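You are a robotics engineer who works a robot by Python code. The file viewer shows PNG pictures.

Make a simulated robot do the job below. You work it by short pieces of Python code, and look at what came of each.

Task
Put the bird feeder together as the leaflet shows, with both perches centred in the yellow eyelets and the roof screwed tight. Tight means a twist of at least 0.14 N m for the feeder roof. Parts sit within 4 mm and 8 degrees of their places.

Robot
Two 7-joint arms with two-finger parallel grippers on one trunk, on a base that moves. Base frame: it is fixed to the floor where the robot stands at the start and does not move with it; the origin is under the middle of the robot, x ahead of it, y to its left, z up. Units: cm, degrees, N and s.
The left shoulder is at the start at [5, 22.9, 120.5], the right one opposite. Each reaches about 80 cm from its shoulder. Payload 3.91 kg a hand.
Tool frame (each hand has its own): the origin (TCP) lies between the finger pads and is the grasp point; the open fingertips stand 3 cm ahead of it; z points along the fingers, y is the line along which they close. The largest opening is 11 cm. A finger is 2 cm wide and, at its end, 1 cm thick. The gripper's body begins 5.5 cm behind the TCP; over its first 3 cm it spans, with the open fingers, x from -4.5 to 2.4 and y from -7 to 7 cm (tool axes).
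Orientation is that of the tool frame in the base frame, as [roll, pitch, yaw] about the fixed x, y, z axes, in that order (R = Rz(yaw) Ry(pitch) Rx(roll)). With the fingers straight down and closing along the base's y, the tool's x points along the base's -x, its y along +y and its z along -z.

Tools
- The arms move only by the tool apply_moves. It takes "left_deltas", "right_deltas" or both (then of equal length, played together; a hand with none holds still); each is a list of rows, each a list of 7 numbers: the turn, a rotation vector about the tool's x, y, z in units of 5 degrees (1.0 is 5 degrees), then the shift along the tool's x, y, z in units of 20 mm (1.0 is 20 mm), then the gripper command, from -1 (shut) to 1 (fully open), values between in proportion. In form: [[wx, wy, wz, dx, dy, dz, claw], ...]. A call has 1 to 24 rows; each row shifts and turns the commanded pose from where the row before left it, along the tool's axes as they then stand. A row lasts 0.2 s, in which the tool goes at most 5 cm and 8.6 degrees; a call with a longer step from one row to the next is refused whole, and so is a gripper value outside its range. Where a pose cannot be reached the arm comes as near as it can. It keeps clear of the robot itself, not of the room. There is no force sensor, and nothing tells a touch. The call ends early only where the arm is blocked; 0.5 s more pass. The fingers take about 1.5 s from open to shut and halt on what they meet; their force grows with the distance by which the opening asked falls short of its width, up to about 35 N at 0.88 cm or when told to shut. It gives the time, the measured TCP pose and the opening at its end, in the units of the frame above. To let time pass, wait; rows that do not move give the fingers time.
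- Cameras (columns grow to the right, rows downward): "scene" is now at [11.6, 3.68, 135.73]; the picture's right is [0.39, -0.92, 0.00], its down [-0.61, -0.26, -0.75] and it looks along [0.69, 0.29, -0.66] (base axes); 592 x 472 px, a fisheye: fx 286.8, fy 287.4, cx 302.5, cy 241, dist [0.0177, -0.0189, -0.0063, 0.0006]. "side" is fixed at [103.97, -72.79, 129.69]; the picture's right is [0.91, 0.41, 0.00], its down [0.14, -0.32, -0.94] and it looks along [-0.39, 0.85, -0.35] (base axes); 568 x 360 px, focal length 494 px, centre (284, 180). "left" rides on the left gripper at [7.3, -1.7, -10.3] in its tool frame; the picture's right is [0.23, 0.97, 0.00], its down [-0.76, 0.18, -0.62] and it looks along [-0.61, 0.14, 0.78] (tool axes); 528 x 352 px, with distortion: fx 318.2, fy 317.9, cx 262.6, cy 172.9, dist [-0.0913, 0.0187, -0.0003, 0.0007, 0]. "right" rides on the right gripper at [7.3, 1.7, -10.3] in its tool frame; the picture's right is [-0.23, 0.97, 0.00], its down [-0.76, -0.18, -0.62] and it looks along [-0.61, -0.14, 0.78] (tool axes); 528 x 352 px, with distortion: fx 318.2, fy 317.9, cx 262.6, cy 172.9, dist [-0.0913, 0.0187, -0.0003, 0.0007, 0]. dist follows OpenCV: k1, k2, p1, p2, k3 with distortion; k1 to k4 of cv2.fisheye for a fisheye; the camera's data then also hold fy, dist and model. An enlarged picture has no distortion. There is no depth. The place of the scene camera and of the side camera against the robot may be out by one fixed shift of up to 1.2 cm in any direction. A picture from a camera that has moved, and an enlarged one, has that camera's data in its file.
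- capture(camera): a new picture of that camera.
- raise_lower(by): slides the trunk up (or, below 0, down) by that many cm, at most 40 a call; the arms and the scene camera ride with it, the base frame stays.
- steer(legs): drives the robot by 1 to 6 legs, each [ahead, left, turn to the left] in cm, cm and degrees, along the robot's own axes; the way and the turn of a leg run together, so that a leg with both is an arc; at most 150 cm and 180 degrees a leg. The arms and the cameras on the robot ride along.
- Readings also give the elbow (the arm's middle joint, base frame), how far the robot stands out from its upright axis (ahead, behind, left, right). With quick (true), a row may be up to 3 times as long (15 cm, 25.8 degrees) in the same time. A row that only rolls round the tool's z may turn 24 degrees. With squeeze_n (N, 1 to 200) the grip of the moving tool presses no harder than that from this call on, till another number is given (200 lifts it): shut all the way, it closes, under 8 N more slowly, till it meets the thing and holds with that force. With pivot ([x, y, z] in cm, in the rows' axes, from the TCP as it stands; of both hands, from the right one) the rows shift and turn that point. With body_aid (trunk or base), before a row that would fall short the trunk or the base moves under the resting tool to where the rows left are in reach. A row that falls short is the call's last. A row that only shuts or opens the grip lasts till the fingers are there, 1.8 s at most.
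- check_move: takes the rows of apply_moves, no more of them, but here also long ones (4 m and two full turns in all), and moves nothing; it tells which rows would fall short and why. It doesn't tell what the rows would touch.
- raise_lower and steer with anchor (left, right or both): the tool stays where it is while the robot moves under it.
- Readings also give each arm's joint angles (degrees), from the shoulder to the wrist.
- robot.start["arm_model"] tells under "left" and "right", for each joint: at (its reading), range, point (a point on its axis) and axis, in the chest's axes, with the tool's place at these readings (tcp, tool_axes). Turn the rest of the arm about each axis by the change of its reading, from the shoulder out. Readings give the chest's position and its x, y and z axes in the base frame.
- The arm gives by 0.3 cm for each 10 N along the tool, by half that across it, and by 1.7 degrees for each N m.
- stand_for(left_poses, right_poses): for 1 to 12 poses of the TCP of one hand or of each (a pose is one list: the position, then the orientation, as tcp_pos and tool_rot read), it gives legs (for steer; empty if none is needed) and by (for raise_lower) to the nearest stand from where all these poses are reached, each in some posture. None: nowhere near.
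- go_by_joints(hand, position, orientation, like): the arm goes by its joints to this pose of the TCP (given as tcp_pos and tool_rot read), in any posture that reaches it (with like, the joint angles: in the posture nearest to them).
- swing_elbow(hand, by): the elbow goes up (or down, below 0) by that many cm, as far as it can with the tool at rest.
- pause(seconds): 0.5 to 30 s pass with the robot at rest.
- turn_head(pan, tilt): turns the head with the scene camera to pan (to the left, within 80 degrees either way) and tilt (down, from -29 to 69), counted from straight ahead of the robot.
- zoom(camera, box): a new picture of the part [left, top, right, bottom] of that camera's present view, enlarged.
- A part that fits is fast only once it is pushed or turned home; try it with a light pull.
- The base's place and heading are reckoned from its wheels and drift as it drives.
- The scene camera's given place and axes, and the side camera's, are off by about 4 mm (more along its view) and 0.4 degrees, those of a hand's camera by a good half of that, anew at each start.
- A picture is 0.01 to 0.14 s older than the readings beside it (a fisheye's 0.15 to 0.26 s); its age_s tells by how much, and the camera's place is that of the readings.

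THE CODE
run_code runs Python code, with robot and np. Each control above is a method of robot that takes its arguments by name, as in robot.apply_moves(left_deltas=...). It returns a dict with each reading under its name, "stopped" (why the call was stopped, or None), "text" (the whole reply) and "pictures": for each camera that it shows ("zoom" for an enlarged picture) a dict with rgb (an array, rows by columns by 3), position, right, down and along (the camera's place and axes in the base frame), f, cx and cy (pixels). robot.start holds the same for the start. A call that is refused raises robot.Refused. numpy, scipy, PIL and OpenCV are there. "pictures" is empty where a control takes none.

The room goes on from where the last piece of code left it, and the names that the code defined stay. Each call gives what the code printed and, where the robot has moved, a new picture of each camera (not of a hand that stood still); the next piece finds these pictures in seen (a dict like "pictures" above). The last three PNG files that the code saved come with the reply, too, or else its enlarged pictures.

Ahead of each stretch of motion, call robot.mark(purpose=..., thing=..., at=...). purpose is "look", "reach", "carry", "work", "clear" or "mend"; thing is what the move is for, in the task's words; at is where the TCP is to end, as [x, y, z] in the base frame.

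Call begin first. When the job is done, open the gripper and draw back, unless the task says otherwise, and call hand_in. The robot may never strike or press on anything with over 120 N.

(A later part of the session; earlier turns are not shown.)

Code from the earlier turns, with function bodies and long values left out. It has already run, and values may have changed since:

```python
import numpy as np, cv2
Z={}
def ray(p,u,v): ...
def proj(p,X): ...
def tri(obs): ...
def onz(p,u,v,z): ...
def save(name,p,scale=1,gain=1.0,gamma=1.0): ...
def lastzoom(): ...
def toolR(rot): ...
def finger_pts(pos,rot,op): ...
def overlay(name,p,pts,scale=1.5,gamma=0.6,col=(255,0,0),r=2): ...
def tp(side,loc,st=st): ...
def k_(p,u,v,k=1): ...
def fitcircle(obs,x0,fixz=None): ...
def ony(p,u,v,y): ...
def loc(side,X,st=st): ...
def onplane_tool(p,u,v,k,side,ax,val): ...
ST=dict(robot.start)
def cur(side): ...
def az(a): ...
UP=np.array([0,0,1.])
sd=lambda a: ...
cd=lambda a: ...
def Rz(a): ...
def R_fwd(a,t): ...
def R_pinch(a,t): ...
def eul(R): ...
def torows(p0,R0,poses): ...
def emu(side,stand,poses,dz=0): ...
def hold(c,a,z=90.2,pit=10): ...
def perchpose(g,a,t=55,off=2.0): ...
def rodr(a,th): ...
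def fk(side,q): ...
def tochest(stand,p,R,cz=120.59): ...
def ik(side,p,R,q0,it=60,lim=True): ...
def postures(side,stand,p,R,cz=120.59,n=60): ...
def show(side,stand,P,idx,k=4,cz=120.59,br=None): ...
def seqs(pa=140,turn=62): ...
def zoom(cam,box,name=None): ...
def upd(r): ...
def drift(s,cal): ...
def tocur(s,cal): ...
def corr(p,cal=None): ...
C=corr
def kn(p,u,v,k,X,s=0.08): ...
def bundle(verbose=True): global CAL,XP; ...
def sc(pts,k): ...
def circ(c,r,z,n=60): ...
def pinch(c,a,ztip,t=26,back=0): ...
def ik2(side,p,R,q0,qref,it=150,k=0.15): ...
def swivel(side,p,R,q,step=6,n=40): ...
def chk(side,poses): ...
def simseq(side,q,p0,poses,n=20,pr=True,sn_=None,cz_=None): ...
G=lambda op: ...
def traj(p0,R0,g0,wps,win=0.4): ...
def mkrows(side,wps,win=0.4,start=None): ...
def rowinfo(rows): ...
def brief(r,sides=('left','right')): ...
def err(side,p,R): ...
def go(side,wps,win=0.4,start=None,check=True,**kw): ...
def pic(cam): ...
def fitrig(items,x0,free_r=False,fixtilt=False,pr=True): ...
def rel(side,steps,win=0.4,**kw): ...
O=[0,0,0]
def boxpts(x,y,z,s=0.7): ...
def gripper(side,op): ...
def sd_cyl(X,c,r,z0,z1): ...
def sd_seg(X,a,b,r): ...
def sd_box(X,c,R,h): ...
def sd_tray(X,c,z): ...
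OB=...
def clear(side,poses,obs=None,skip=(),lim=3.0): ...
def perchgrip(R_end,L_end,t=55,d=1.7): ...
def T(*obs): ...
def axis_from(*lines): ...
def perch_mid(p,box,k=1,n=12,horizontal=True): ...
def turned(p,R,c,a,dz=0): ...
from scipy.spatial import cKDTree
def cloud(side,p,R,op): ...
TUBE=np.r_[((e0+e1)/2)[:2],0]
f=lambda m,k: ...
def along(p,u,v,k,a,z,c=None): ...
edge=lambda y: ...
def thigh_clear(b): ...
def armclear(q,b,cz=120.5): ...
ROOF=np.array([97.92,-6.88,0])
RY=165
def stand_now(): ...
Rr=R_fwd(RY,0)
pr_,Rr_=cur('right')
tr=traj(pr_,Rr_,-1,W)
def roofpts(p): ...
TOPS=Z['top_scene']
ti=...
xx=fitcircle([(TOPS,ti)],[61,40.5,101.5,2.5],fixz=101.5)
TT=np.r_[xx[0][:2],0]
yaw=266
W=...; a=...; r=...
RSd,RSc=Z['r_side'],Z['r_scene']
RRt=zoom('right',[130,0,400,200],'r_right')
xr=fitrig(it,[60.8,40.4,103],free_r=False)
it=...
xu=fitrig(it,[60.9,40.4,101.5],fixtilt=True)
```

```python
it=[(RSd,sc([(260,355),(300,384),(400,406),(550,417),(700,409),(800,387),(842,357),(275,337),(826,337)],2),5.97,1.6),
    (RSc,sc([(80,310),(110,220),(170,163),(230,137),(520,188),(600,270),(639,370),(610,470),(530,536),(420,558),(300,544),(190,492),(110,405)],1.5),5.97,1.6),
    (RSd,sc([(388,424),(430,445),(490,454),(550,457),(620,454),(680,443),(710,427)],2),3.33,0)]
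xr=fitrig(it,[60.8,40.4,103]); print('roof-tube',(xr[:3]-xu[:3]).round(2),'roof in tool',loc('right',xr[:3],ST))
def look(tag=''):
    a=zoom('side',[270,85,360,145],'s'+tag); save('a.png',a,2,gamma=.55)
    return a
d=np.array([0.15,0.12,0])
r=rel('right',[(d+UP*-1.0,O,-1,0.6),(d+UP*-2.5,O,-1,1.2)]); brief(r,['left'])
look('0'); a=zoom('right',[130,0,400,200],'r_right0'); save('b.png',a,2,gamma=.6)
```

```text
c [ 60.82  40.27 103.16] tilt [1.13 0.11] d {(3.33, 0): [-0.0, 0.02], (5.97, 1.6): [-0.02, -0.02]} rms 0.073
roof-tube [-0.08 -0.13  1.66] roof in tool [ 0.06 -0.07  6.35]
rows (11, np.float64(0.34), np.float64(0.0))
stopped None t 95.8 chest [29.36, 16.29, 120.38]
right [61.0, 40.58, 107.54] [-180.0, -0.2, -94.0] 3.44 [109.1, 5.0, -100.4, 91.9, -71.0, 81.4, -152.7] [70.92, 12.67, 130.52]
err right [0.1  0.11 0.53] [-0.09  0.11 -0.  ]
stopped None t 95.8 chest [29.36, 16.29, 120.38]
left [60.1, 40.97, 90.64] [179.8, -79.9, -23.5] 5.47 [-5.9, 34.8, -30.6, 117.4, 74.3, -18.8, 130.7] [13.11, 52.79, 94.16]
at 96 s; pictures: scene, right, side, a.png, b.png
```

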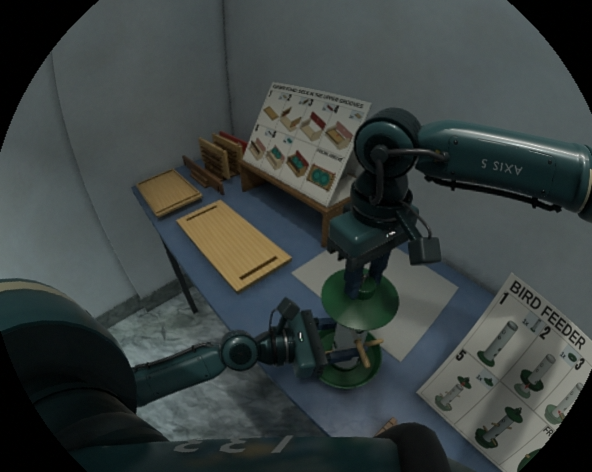

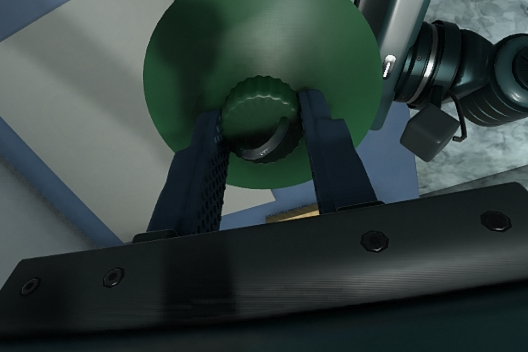

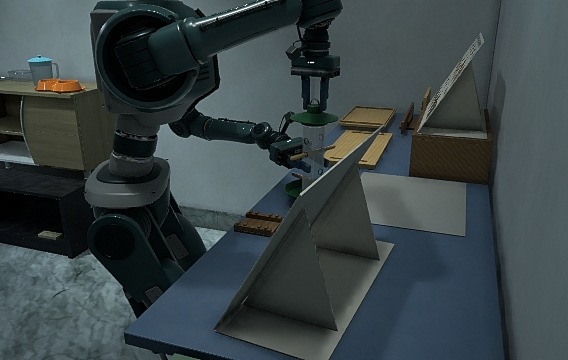

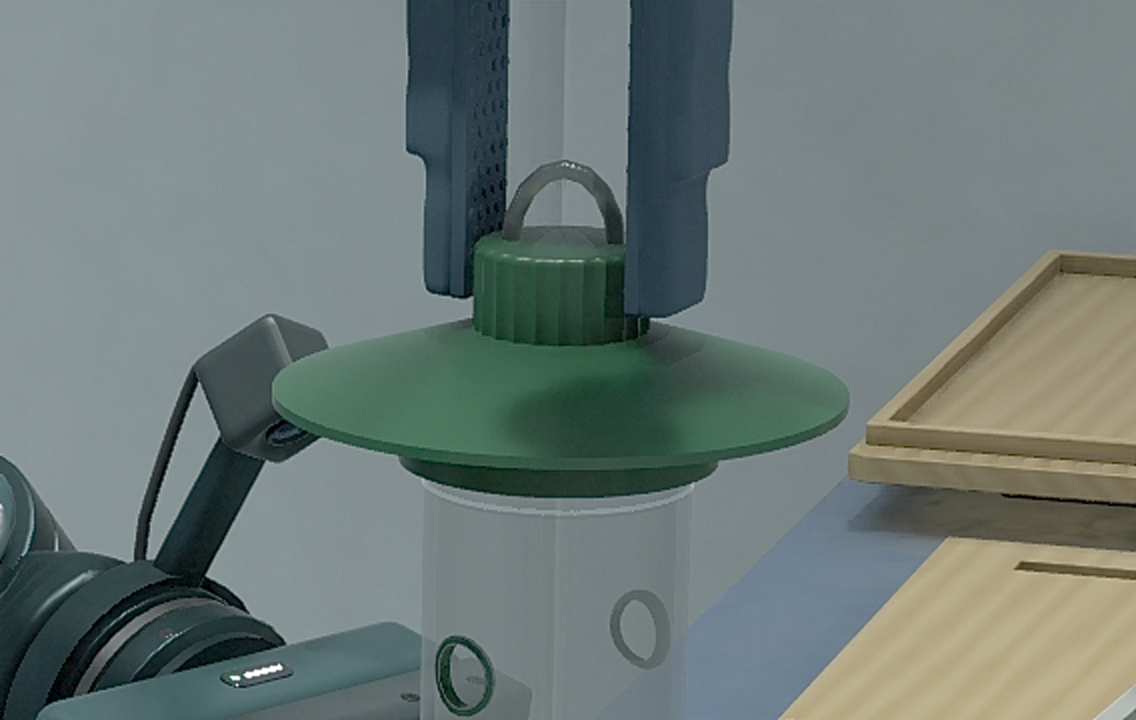

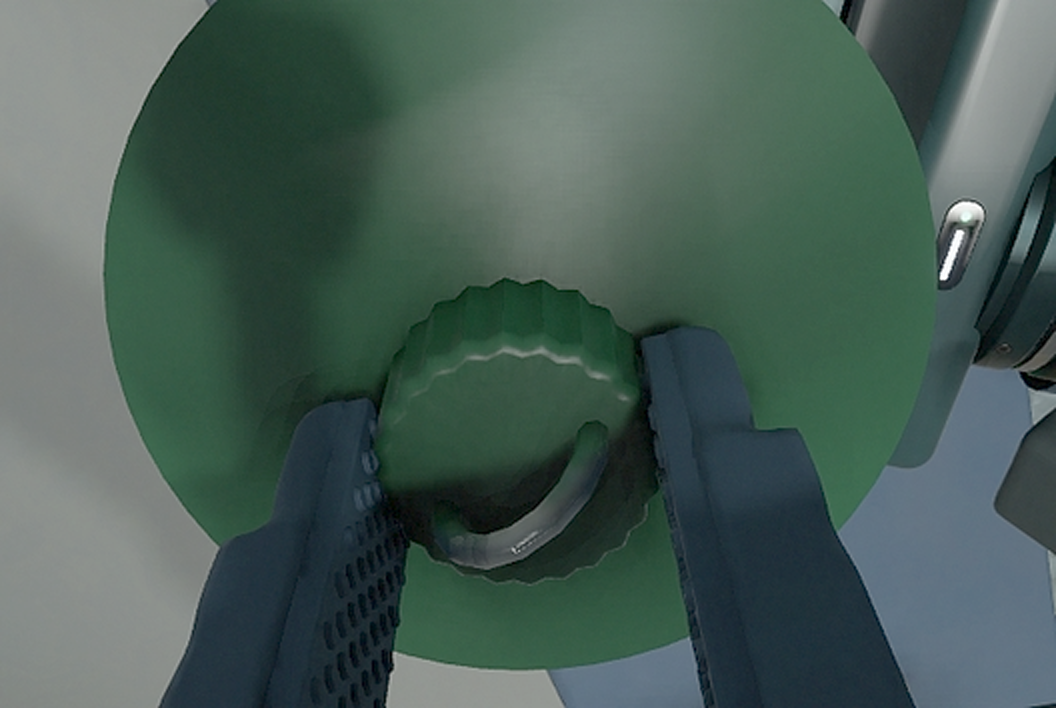

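```python
def rollrows(total,g=-1,top=18):
    n=int(np.ceil(abs(total)/top))+2; w=np.ones(n); w[[0,-1]]=.35; w[[1,-2]]=.75; w*=total/w.sum()
    return [[0,0,float(a/5),0,0,0,g] for a in w]
def roofz(p):
    "row of the skirt's lowest edge and of the loop's top in the side enlargement"
    im=p['rgb'].astype(float); gr=im[...,1]-(im[...,0]+im[...,2])/2
    col=gr[200:275,270:290].mean(1); lum=im[200:275,270:290].mean((1,2)); dl=np.diff(lum); i=np.argmax(dl[25:])+25
    return round(200+i+.5+(dl[i+1]-dl[i-1])/(2*(dl[i-1]+dl[i]+dl[i+1]))*2,2)
def camyaw(side):
    p=pic(side); return round(float(np.degrees(np.arctan2(p['right'][1],p['right'][0]))),2)
print('skirt row',roofz(Z['s0']),'f',Z['s0']['f'],camyaw('left'),camyaw('right'))
robot.mark(purpose='work',thing='roof',at=[61.0,40.5,106.6])
rows=[[0,0,1,0,0,-0.1,-1]]+rollrows(170)
print(robot.check_move(right_deltas=rows)['text'])
r=upd(robot.apply_moves(right_deltas=rows,squeeze_n=12)); brief(r)
look('1'); print('skirt row',roofz(Z['s1']),camyaw('left'),camyaw('right')); a=zoom('right',[130,0,400,200],'r_right1'); save('b.png',a,2,gamma=.6)
```

```text
skirt row 248.63 f 2967.3 -111.49 162.89
every row is in reach
stopped None t 98.9 chest [29.39, 16.08, 120.51]
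left [60.13, 40.97, 90.66] [177.2, -79.8, -21.3] 5.47 [-5.9, 34.7, -30.3, 117.6, 73.8, -19.3, 131.7] [13.24, 52.62, 94.61]
right [61.0, 40.7, 107.22] [-179.8, 0.3, 90.8] 3.42 [128.7, -2.7, -122.4, 91.9, -46.3, 62.7, 10.5] [65.14, 13.73, 138.78]
skirt row 251.75 -111.53 -12.29
at 99 s; pictures: scene, right, side, a.png, b.png
```

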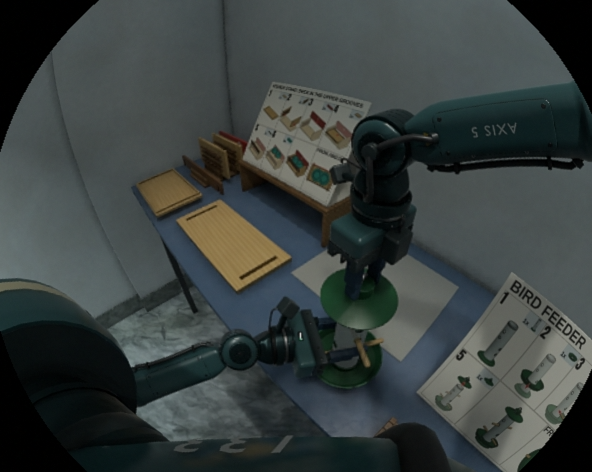

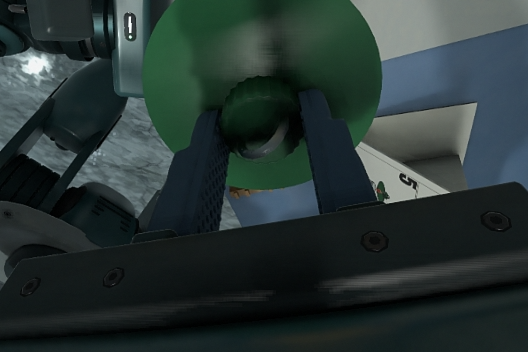

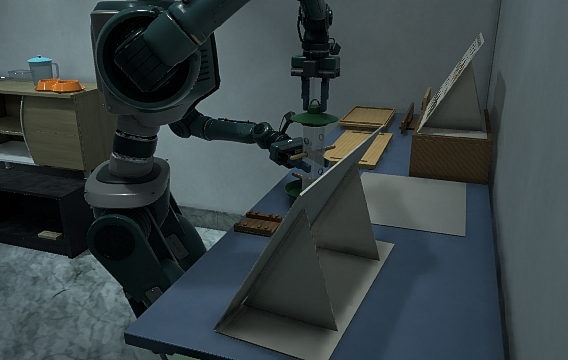

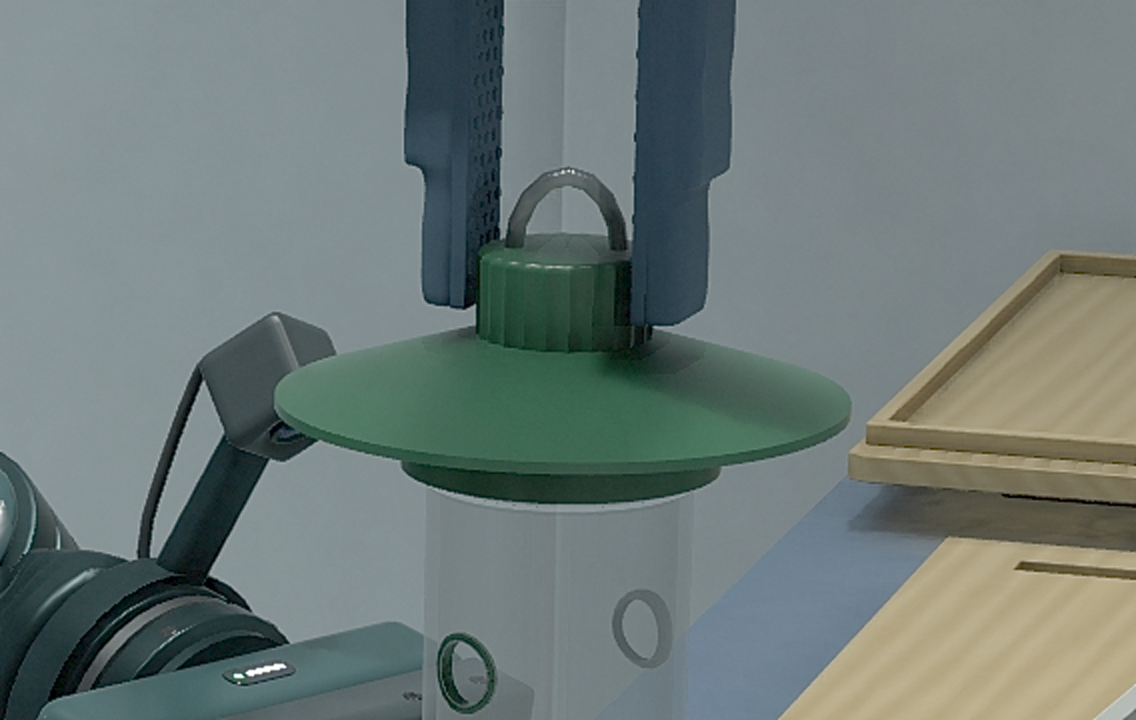

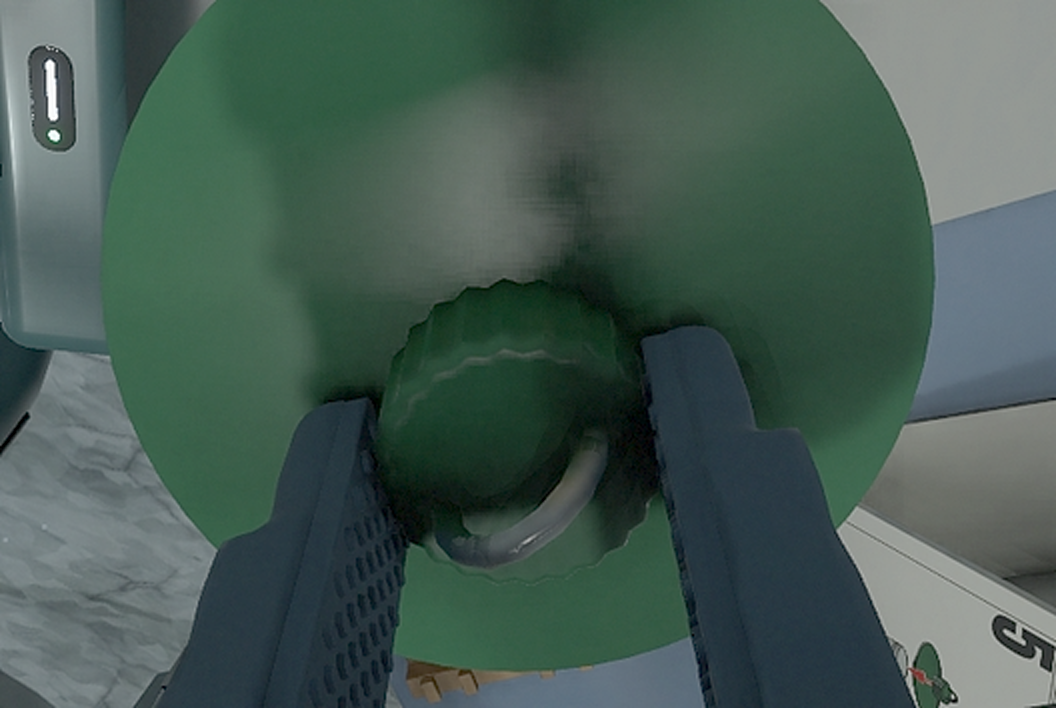

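```python
rows=[[0,0,1,0,0,0.11,-1]]+rollrows(148)
print(robot.check_move(right_deltas=rows)['text'])
r=upd(robot.apply_moves(right_deltas=rows)); brief(r)
look('2'); print('skirt row',roofz(Z['s2']),camyaw('left'),camyaw('right')); a=zoom('right',[130,0,400,200],'r_right2'); save('b.png',a,2,gamma=.5)
```

```text
every row is in reach
stopped None t 101.8 chest [29.44, 16.07, 120.7]
left [60.12, 40.94, 90.65] [179.9, -79.5, -23.8] 5.47 [-6.0, 34.6, -30.3, 117.6, 73.1, -19.5, 131.7] [13.45, 52.76, 94.48]
right [61.02, 40.61, 107.09] [180.0, 0.2, -62.2] 3.42 [139.1, -10.9, -134.6, 92.5, -26.9, 53.5, 150.8] [59.58, 15.47, 142.46]
skirt row 257.49 -111.66 -165.42
at 102 s; pictures: scene, right, side, a.png, b.png
```

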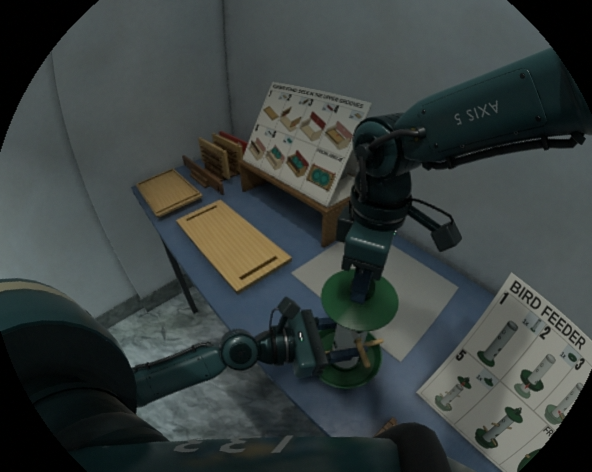

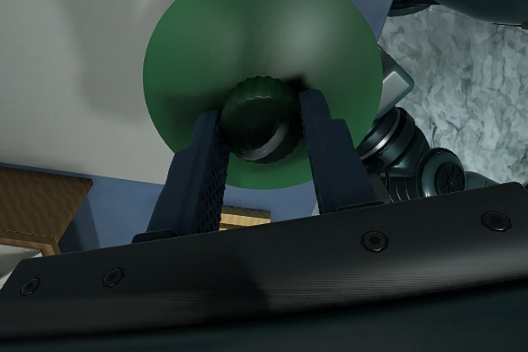

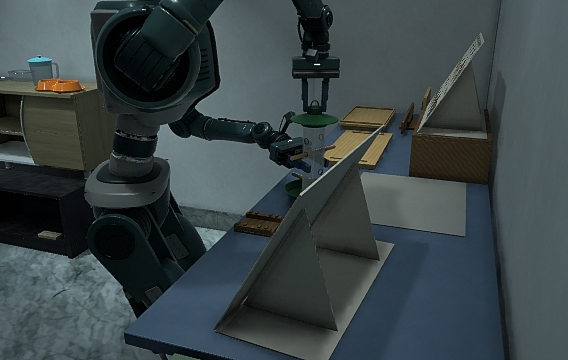

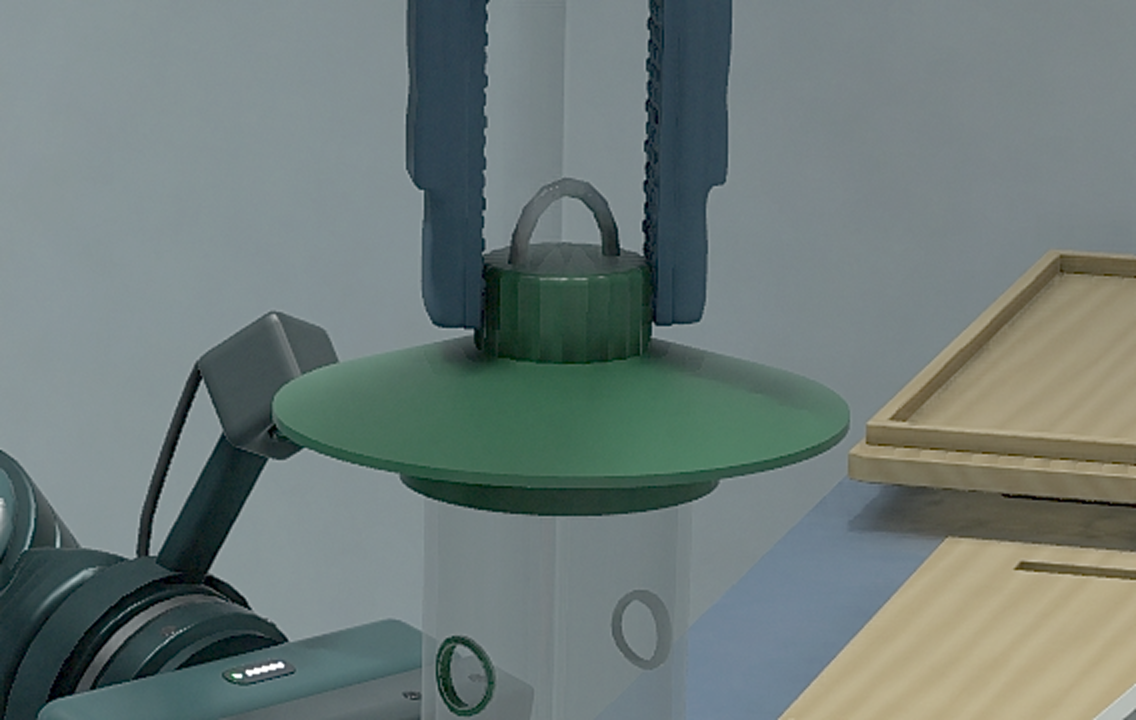

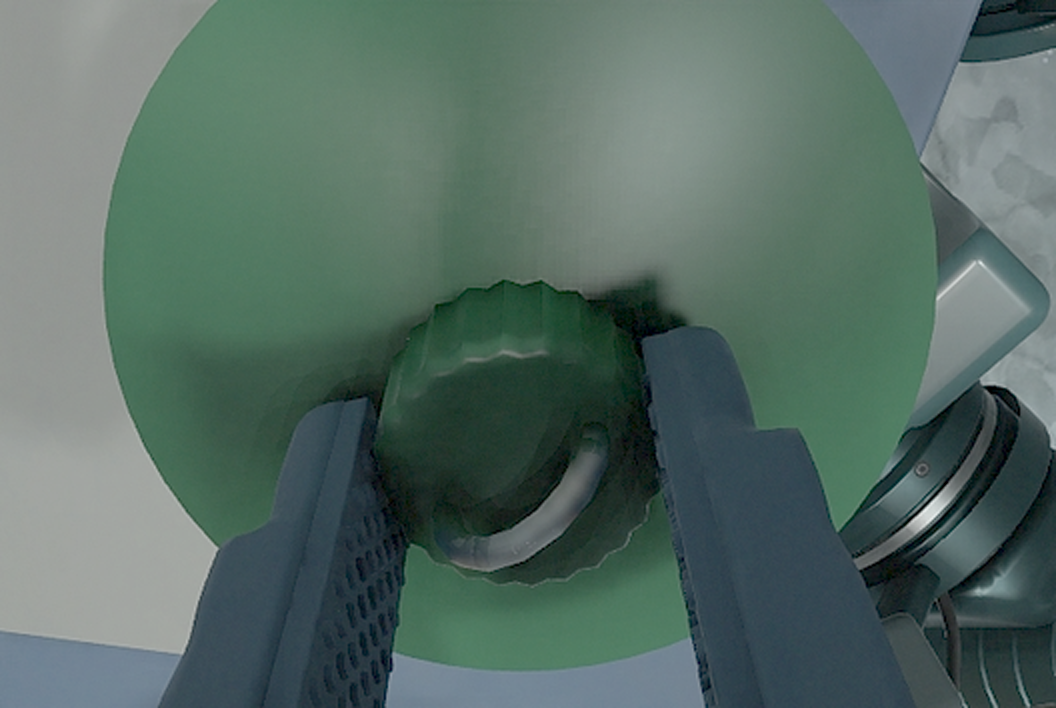

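```python
def rewind(total):
    r=upd(robot.apply_moves(right_deltas=[[0,0,0,0,0,0,G(5.0)]]+rollrows(-total,G(5.0),top=22)+[[0,0,0,0,0,0,G(5.0)]])); brief(r,['right']); return r
def regrip(n):
    r=upd(robot.apply_moves(right_deltas=[[0,0,0,0,0,0,-1]],squeeze_n=n)); brief(r); return r
print(rowinfo(rollrows(-330,top=22)))
r=rewind(330)
if r['stopped'] is None:
    r=regrip(12)
    look('3'); print('skirt row',roofz(Z['s3']),camyaw('left'),camyaw('right')); a=zoom('right',[130,0,400,200],'r_right3'); save('c.png',a,2,gamma=.5)
    rows=[[0,0,1,0,0,0.08,-1]]+rollrows(160)
    r=upd(robot.apply_moves(right_deltas=rows)); brief(r)
    look('4'); print('skirt row',roofz(Z['s4']),camyaw('left'),camyaw('right')); a=zoom('right',[130,0,400,200],'r_right4'); save('b.png',a,2,gamma=.5)
```

```text
(17, np.float64(0.0), np.float64(21.71))
stopped None t 106.0 chest [29.28, 16.21, 120.2]
right [61.08, 40.64, 106.98] [180.0, 0.1, -91.8] 5.06 [104.2, 5.9, -95.1, 92.1, -76.1, 85.9, -153.5] [71.67, 12.49, 127.78]
stopped None t 107.8 chest [29.27, 16.2, 120.2]
left [60.11, 40.83, 90.6] [-179.6, -79.5, -24.4] 5.47 [-6.2, 34.3, -29.8, 118.2, 71.7, -20.2, 133.0] [13.09, 52.35, 94.25]
right [61.03, 40.65, 106.96] [180.0, 0.0, -91.8] 3.45 [104.1, 5.8, -95.1, 91.9, -76.1, 86.0, -153.5] [71.68, 12.22, 127.34]
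skirt row 258.11 -111.6 165.07
stopped None t 110.7 chest [29.36, 16.12, 120.39]
left [60.08, 40.98, 90.54] [177.1, -79.9, -21.1] 5.47 [-6.0, 34.7, -30.3, 117.7, 73.7, -19.3, 131.7] [13.22, 52.44, 94.37]
right [60.94, 40.44, 106.78] [-180.0, 0.4, 102.9] 3.45 [116.3, 3.2, -109.1, 92.4, -63.1, 73.6, 7.5] [69.37, 12.67, 133.62]
skirt row 259.24 -111.36 -0.26
at 111 s; pictures: scene, right, side, c.png, a.png, b.png
```

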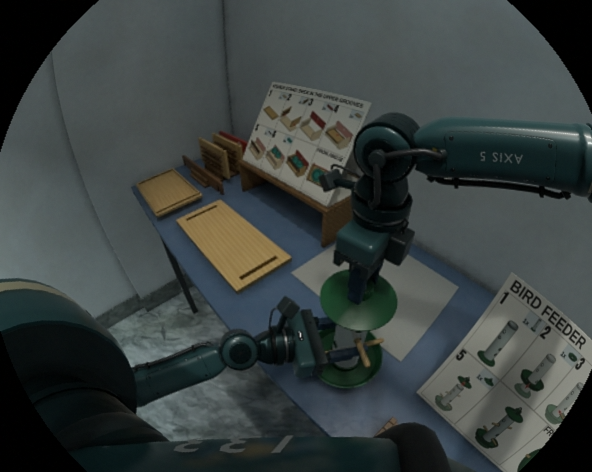

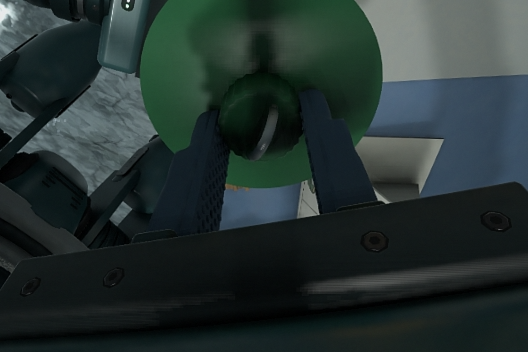

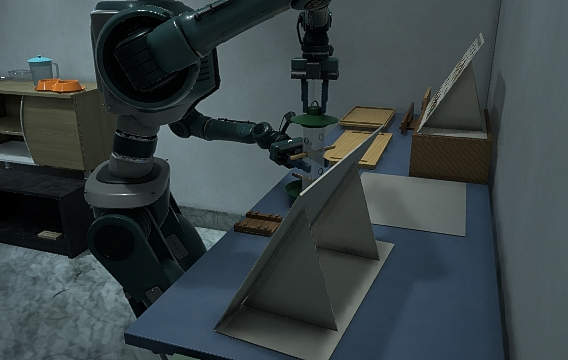

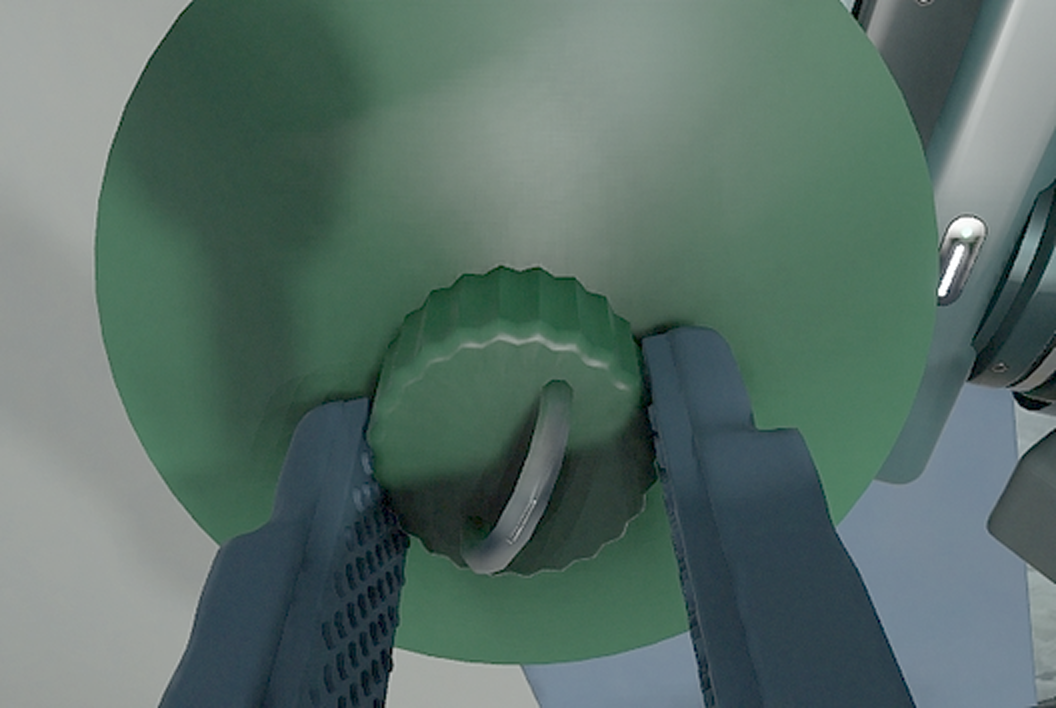

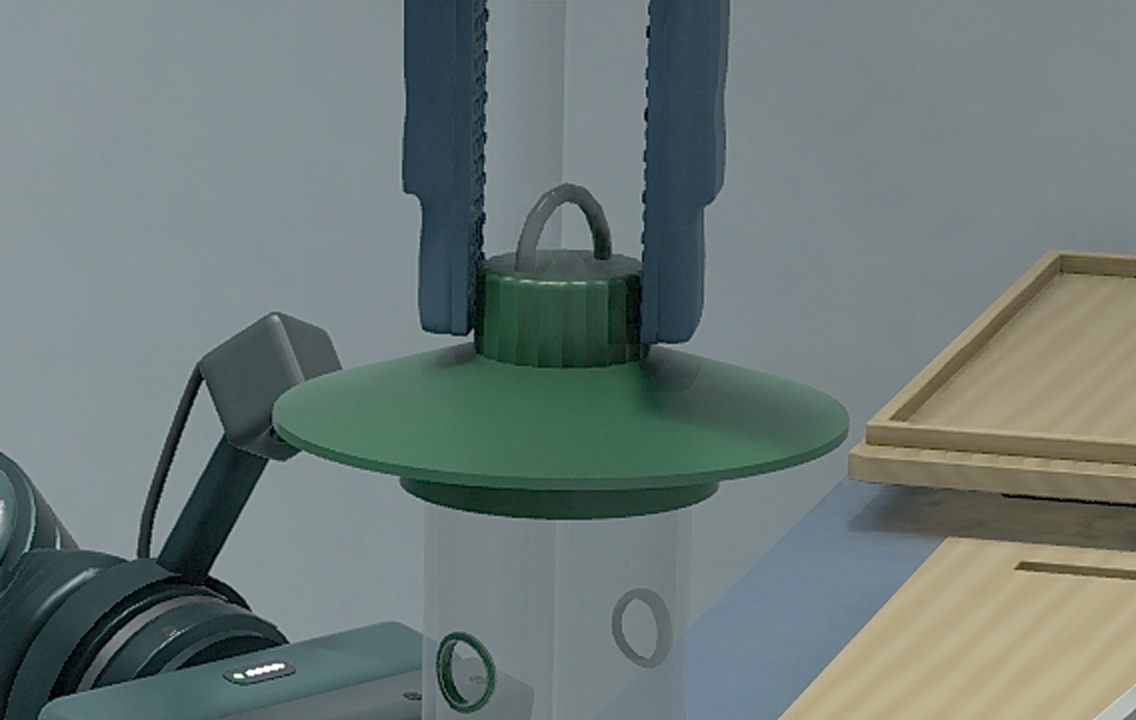

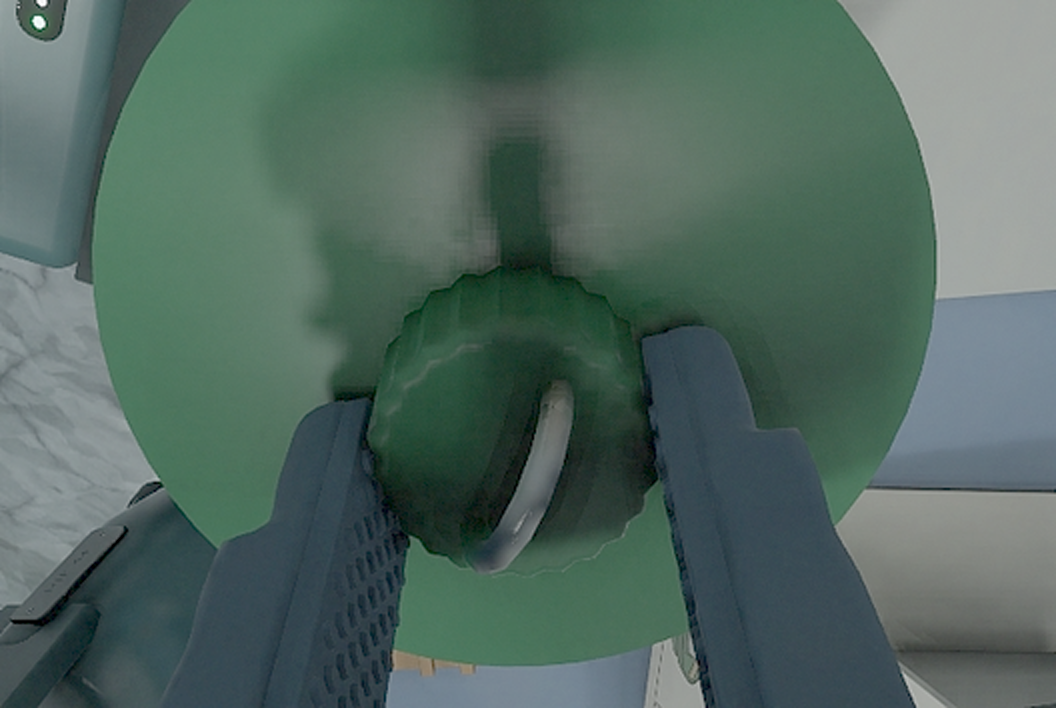

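```python
rows=[[0,0,1,0,0,0.07,-1]]+rollrows(160)
print(robot.check_move(right_deltas=rows)['text'])
r=upd(robot.apply_moves(right_deltas=rows)); brief(r)
look('5'); print('skirt row',roofz(Z['s5']),camyaw('left'),camyaw('right')); a=zoom('right',[130,0,400,200],'r_right5'); save('b.png',a,2,gamma=.5)
a=zoom('side',[275,115,355,200],'q_side'); save('c.png',a,2,gamma=.6)
```

```text
every row is in reach
stopped None t 113.5 chest [29.35, 16.13, 120.35]
left [60.0, 40.75, 90.65] [-179.4, -79.5, -24.7] 5.47 [-6.0, 34.3, -30.1, 117.9, 72.2, -19.9, 132.4] [13.03, 52.42, 94.26]
right [60.92, 40.59, 106.67] [-180.0, -0.1, -62.3] 3.45 [137.4, -9.9, -133.1, 92.4, -30.2, 54.3, 153.3] [60.43, 15.18, 141.84]
skirt row 266.98 -111.68 -165.42
at 114 s; pictures: scene, right, left, side, a.png, b.png, c.png
```

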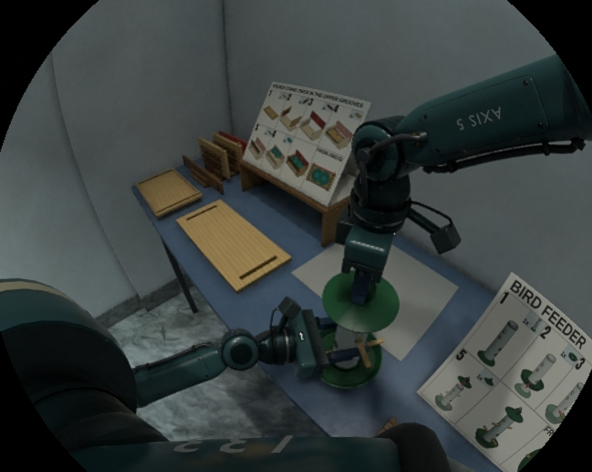

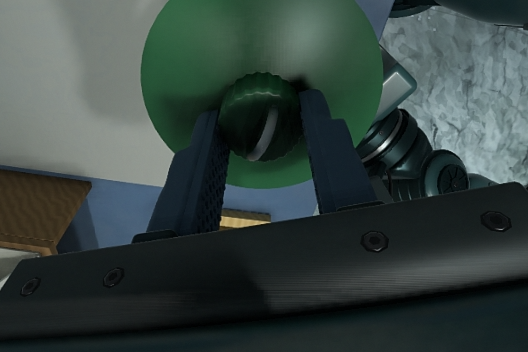

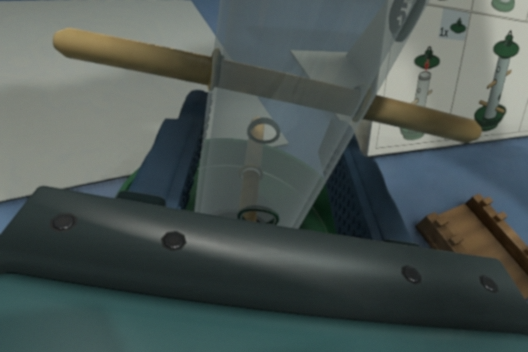

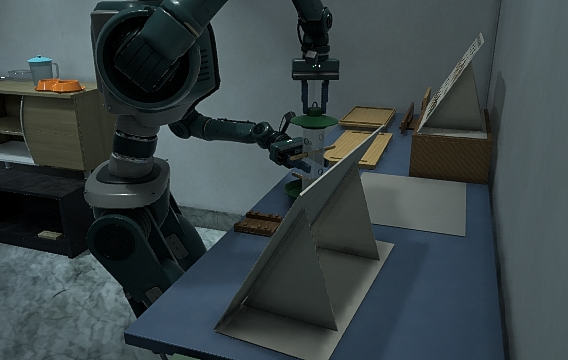

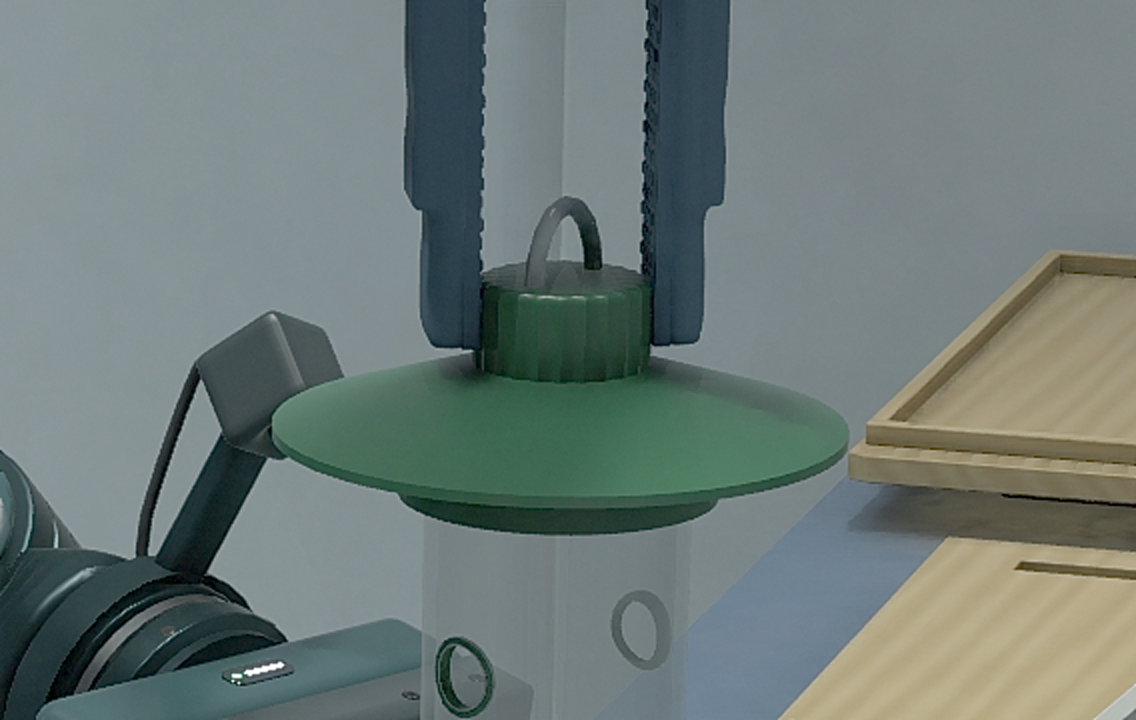

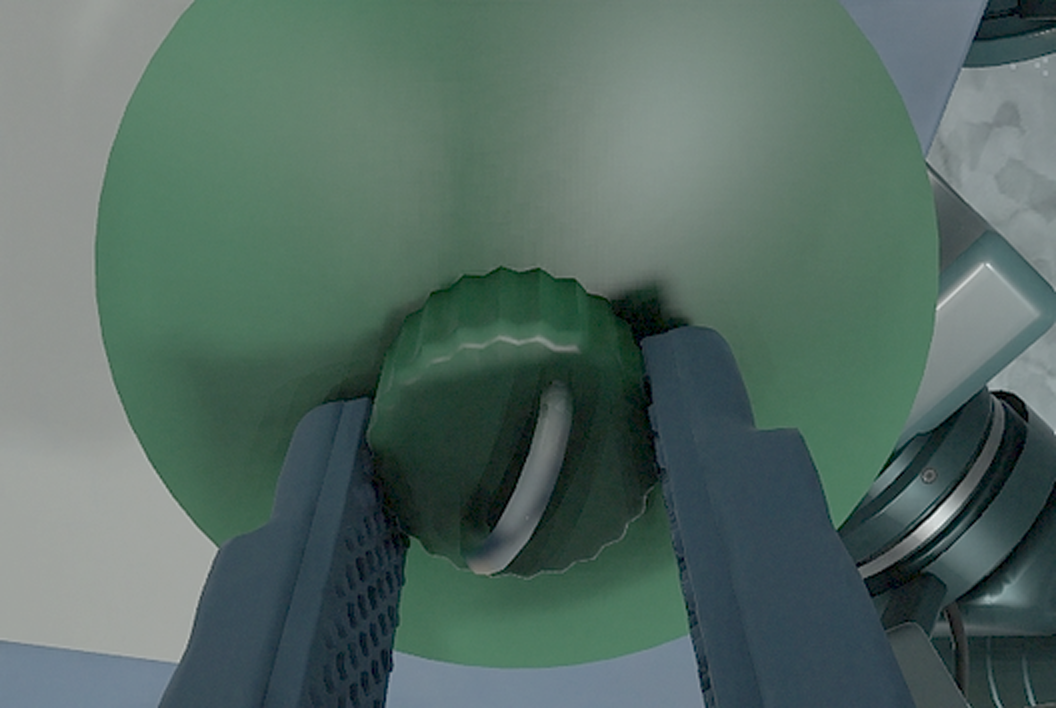

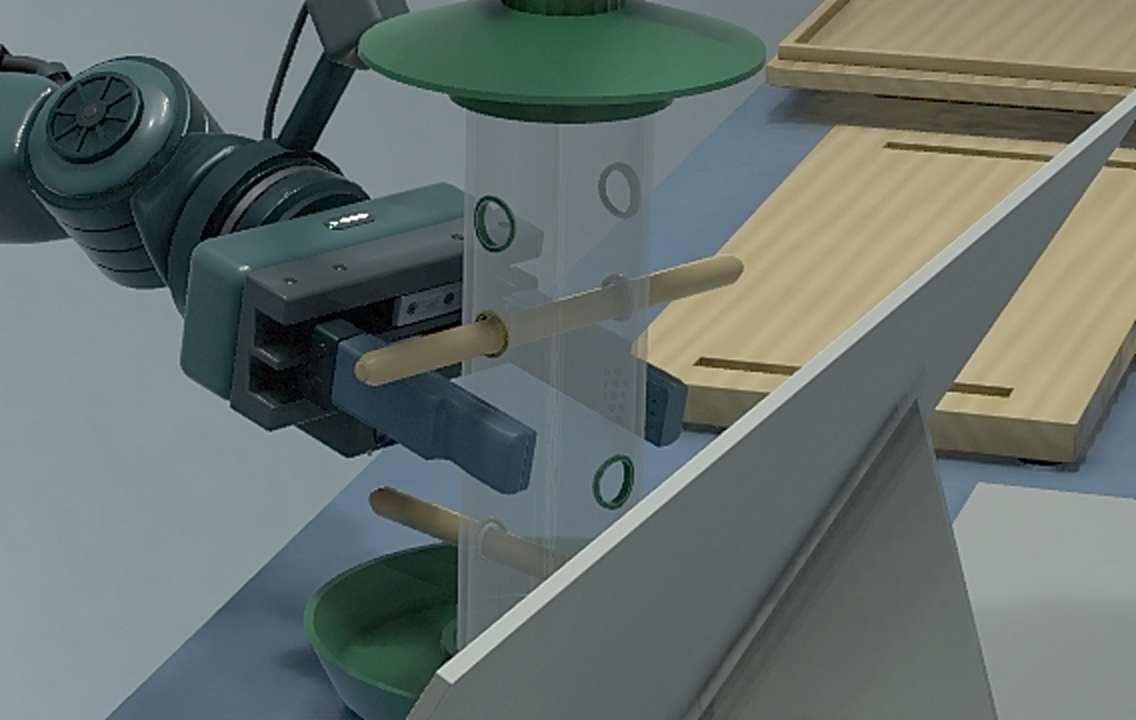

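```python
r=rewind(315)
def loopang(p,a,b):
    z=ST['right_tcp_pos'][2]-1.5; A=onz(C(p),*k_(p,*a,2)[1:],z); B_=onz(C(p),*k_(p,*b,2)[1:],z); d=B_-A; return np.degrees(np.arctan2(d[1],d[0]))%180
if r['stopped'] is None:
    r=regrip(12)
    look('6'); print('skirt row',roofz(Z['s6']),camyaw('left'),camyaw('right')); a=zoom('right',[130,0,400,200],'r_right6'); save('c.png',a,2,gamma=.5)
    rows=[[0,0,1,0,0,0.05,-1]]+rollrows(115,top=14)
    r=upd(robot.apply_moves(right_deltas=rows)); brief(r)
    look('7'); print('skirt row',roofz(Z['s7']),camyaw('left'),camyaw('right')); a=zoom('right',[130,0,400,200],'r_right7'); save('b.png',a,2,gamma=.5)
```

```text
stopped None t 117.8 chest [29.27, 16.2, 120.68]
right [60.97, 40.75, 106.69] [-179.7, 0.1, -106.9] 5.03 [103.3, 5.8, -95.4, 92.4, -77.2, 85.6, -137.9] [72.04, 12.72, 127.53]
stopped None t 119.3 chest [29.27, 16.19, 120.68]
left [60.11, 40.85, 90.54] [-179.4, -79.7, -24.6] 5.47 [-6.0, 34.7, -30.6, 117.5, 73.6, -19.1, 131.0] [13.4, 52.51, 94.37]
right [60.96, 40.7, 106.72] [-179.7, 0.0, -106.9] 3.47 [103.3, 5.8, -95.4, 92.4, -77.1, 85.7, -138.0] [72.04, 12.72, 127.53]
skirt row 266.87 -111.56 150.01
stopped None t 122.2 chest [29.39, 16.17, 120.51]
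left [60.15, 40.96, 90.69] [177.7, -79.7, -21.9] 5.47 [-5.7, 34.9, -30.6, 117.5, 74.3, -19.4, 131.3] [13.42, 52.66, 94.41]
right [61.01, 40.4, 106.67] [180.0, 0.2, 133.0] 3.47 [112.2, 4.4, -105.2, 92.7, -68.0, 76.8, -20.7] [70.67, 12.99, 132.01]
skirt row 264.14 -111.78 29.93
at 122 s; pictures: scene, right, left, side, c.png, a.png, b.png
```

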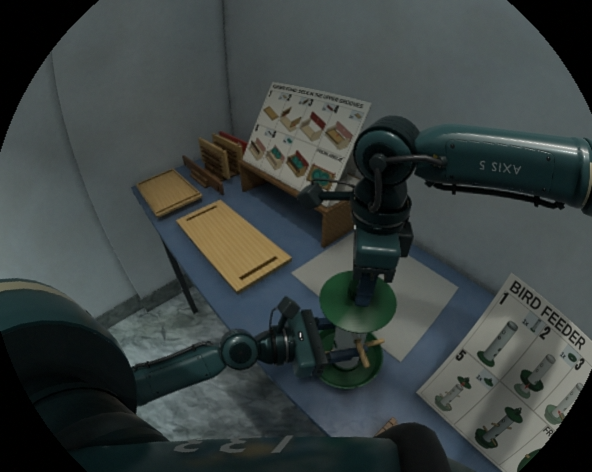

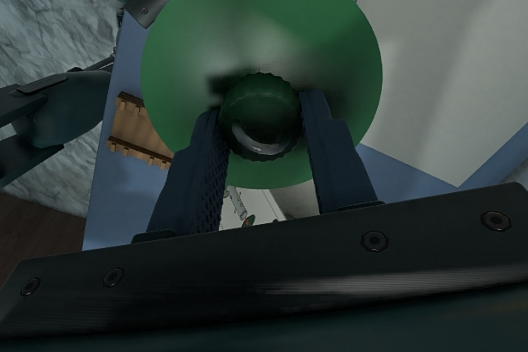

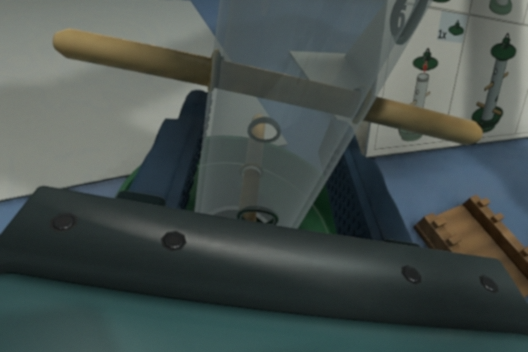

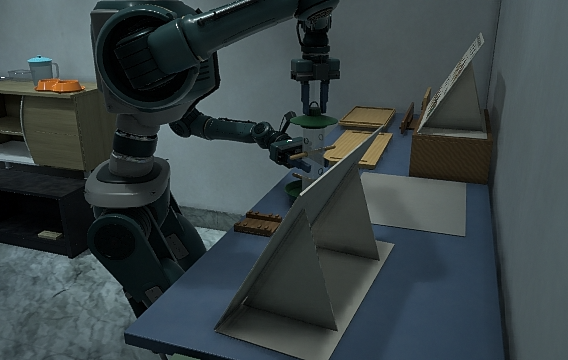

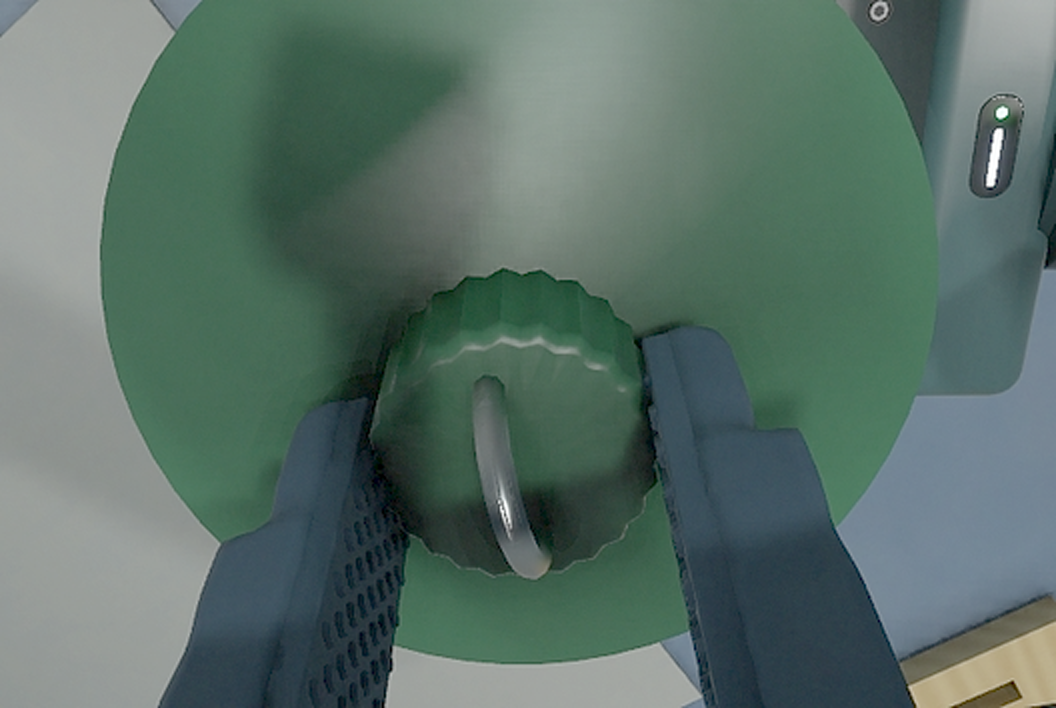

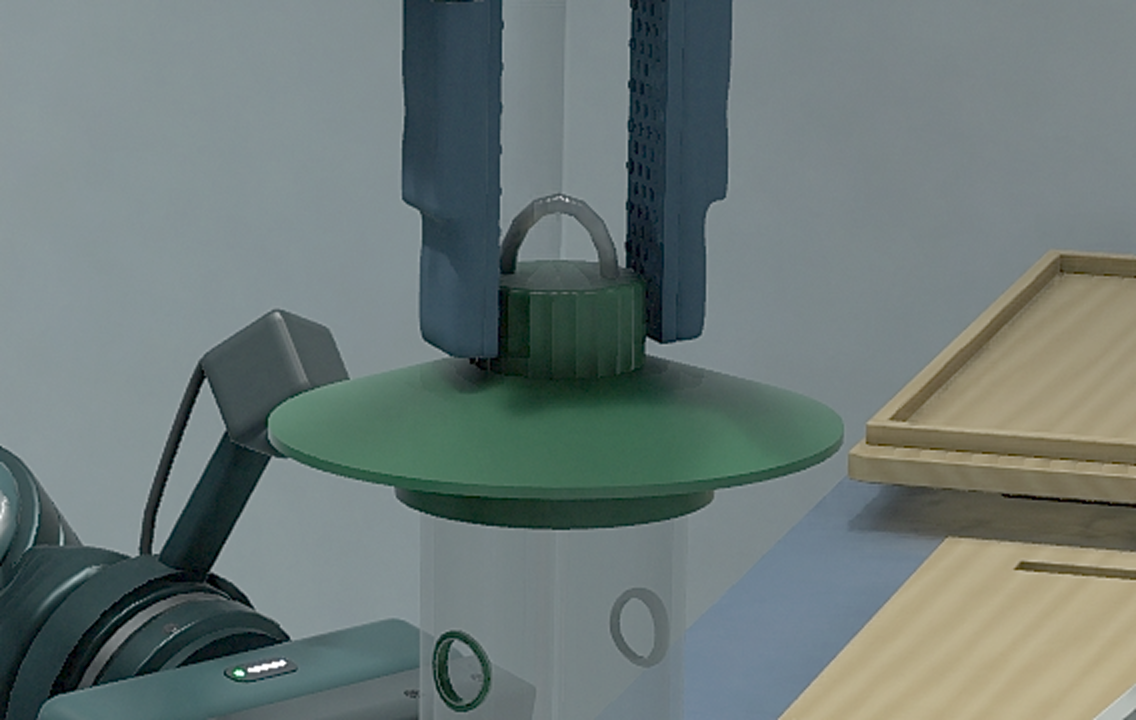

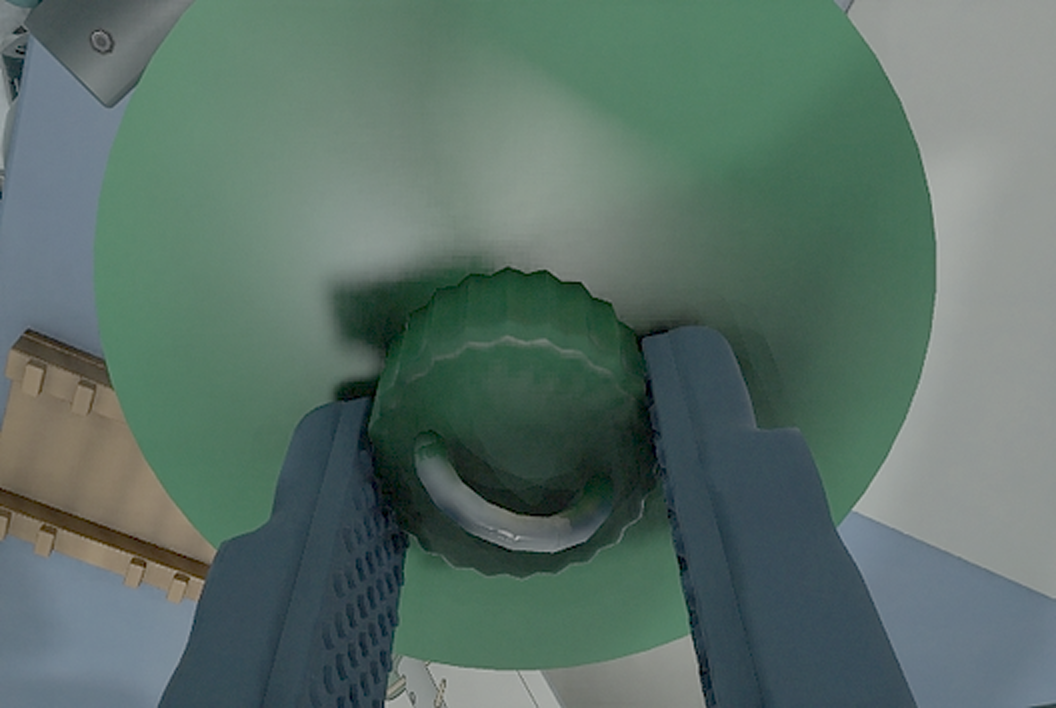

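```python
b0=zoom('side',[295,95,335,125],'k0'); yl0,yr0=camyaw('left'),camyaw('right')
r=upd(robot.apply_moves(right_deltas=[[0,0,0,0,0,0,-1]]*2+[[0,0,a/5,0,0,0,-1] for a in(2,4,4,4,4,2)],squeeze_n=22)); brief(r)
yl1,yr1=camyaw('left'),camyaw('right'); print('left yaw',yl0,yl1,'right yaw',yr0,yr1,yr0-yr1)
b1=zoom('side',[295,95,335,125],'k1'); save('a.png',np.vstack([b0['rgb'],b1['rgb']]),1.3,gamma=.5)
a=zoom('right',[130,0,400,200],'r_right8'); save('b.png',a,2,gamma=.5)
a=zoom('side',[275,115,355,200],'q_side'); save('c.png',a,2,gamma=.6)
```

```text
stopped None t 124.0 chest [29.3, 16.19, 120.45]
left [60.17, 40.92, 90.68] [177.2, -79.3, -21.9] 5.47 [-5.4, 34.9, -30.3, 117.8, 73.8, -20.2, 132.1] [13.49, 52.95, 94.16]
right [60.96, 40.4, 106.66] [-179.9, 0.3, 113.7] 3.42 [114.8, 3.7, -107.6, 92.6, -65.0, 74.7, -2.5] [69.54, 12.81, 133.19]
left yaw -111.78 -112.15 right yaw 29.93 10.52 19.41
at 124 s; pictures: scene, right, side, a.png, b.png, c.png
```

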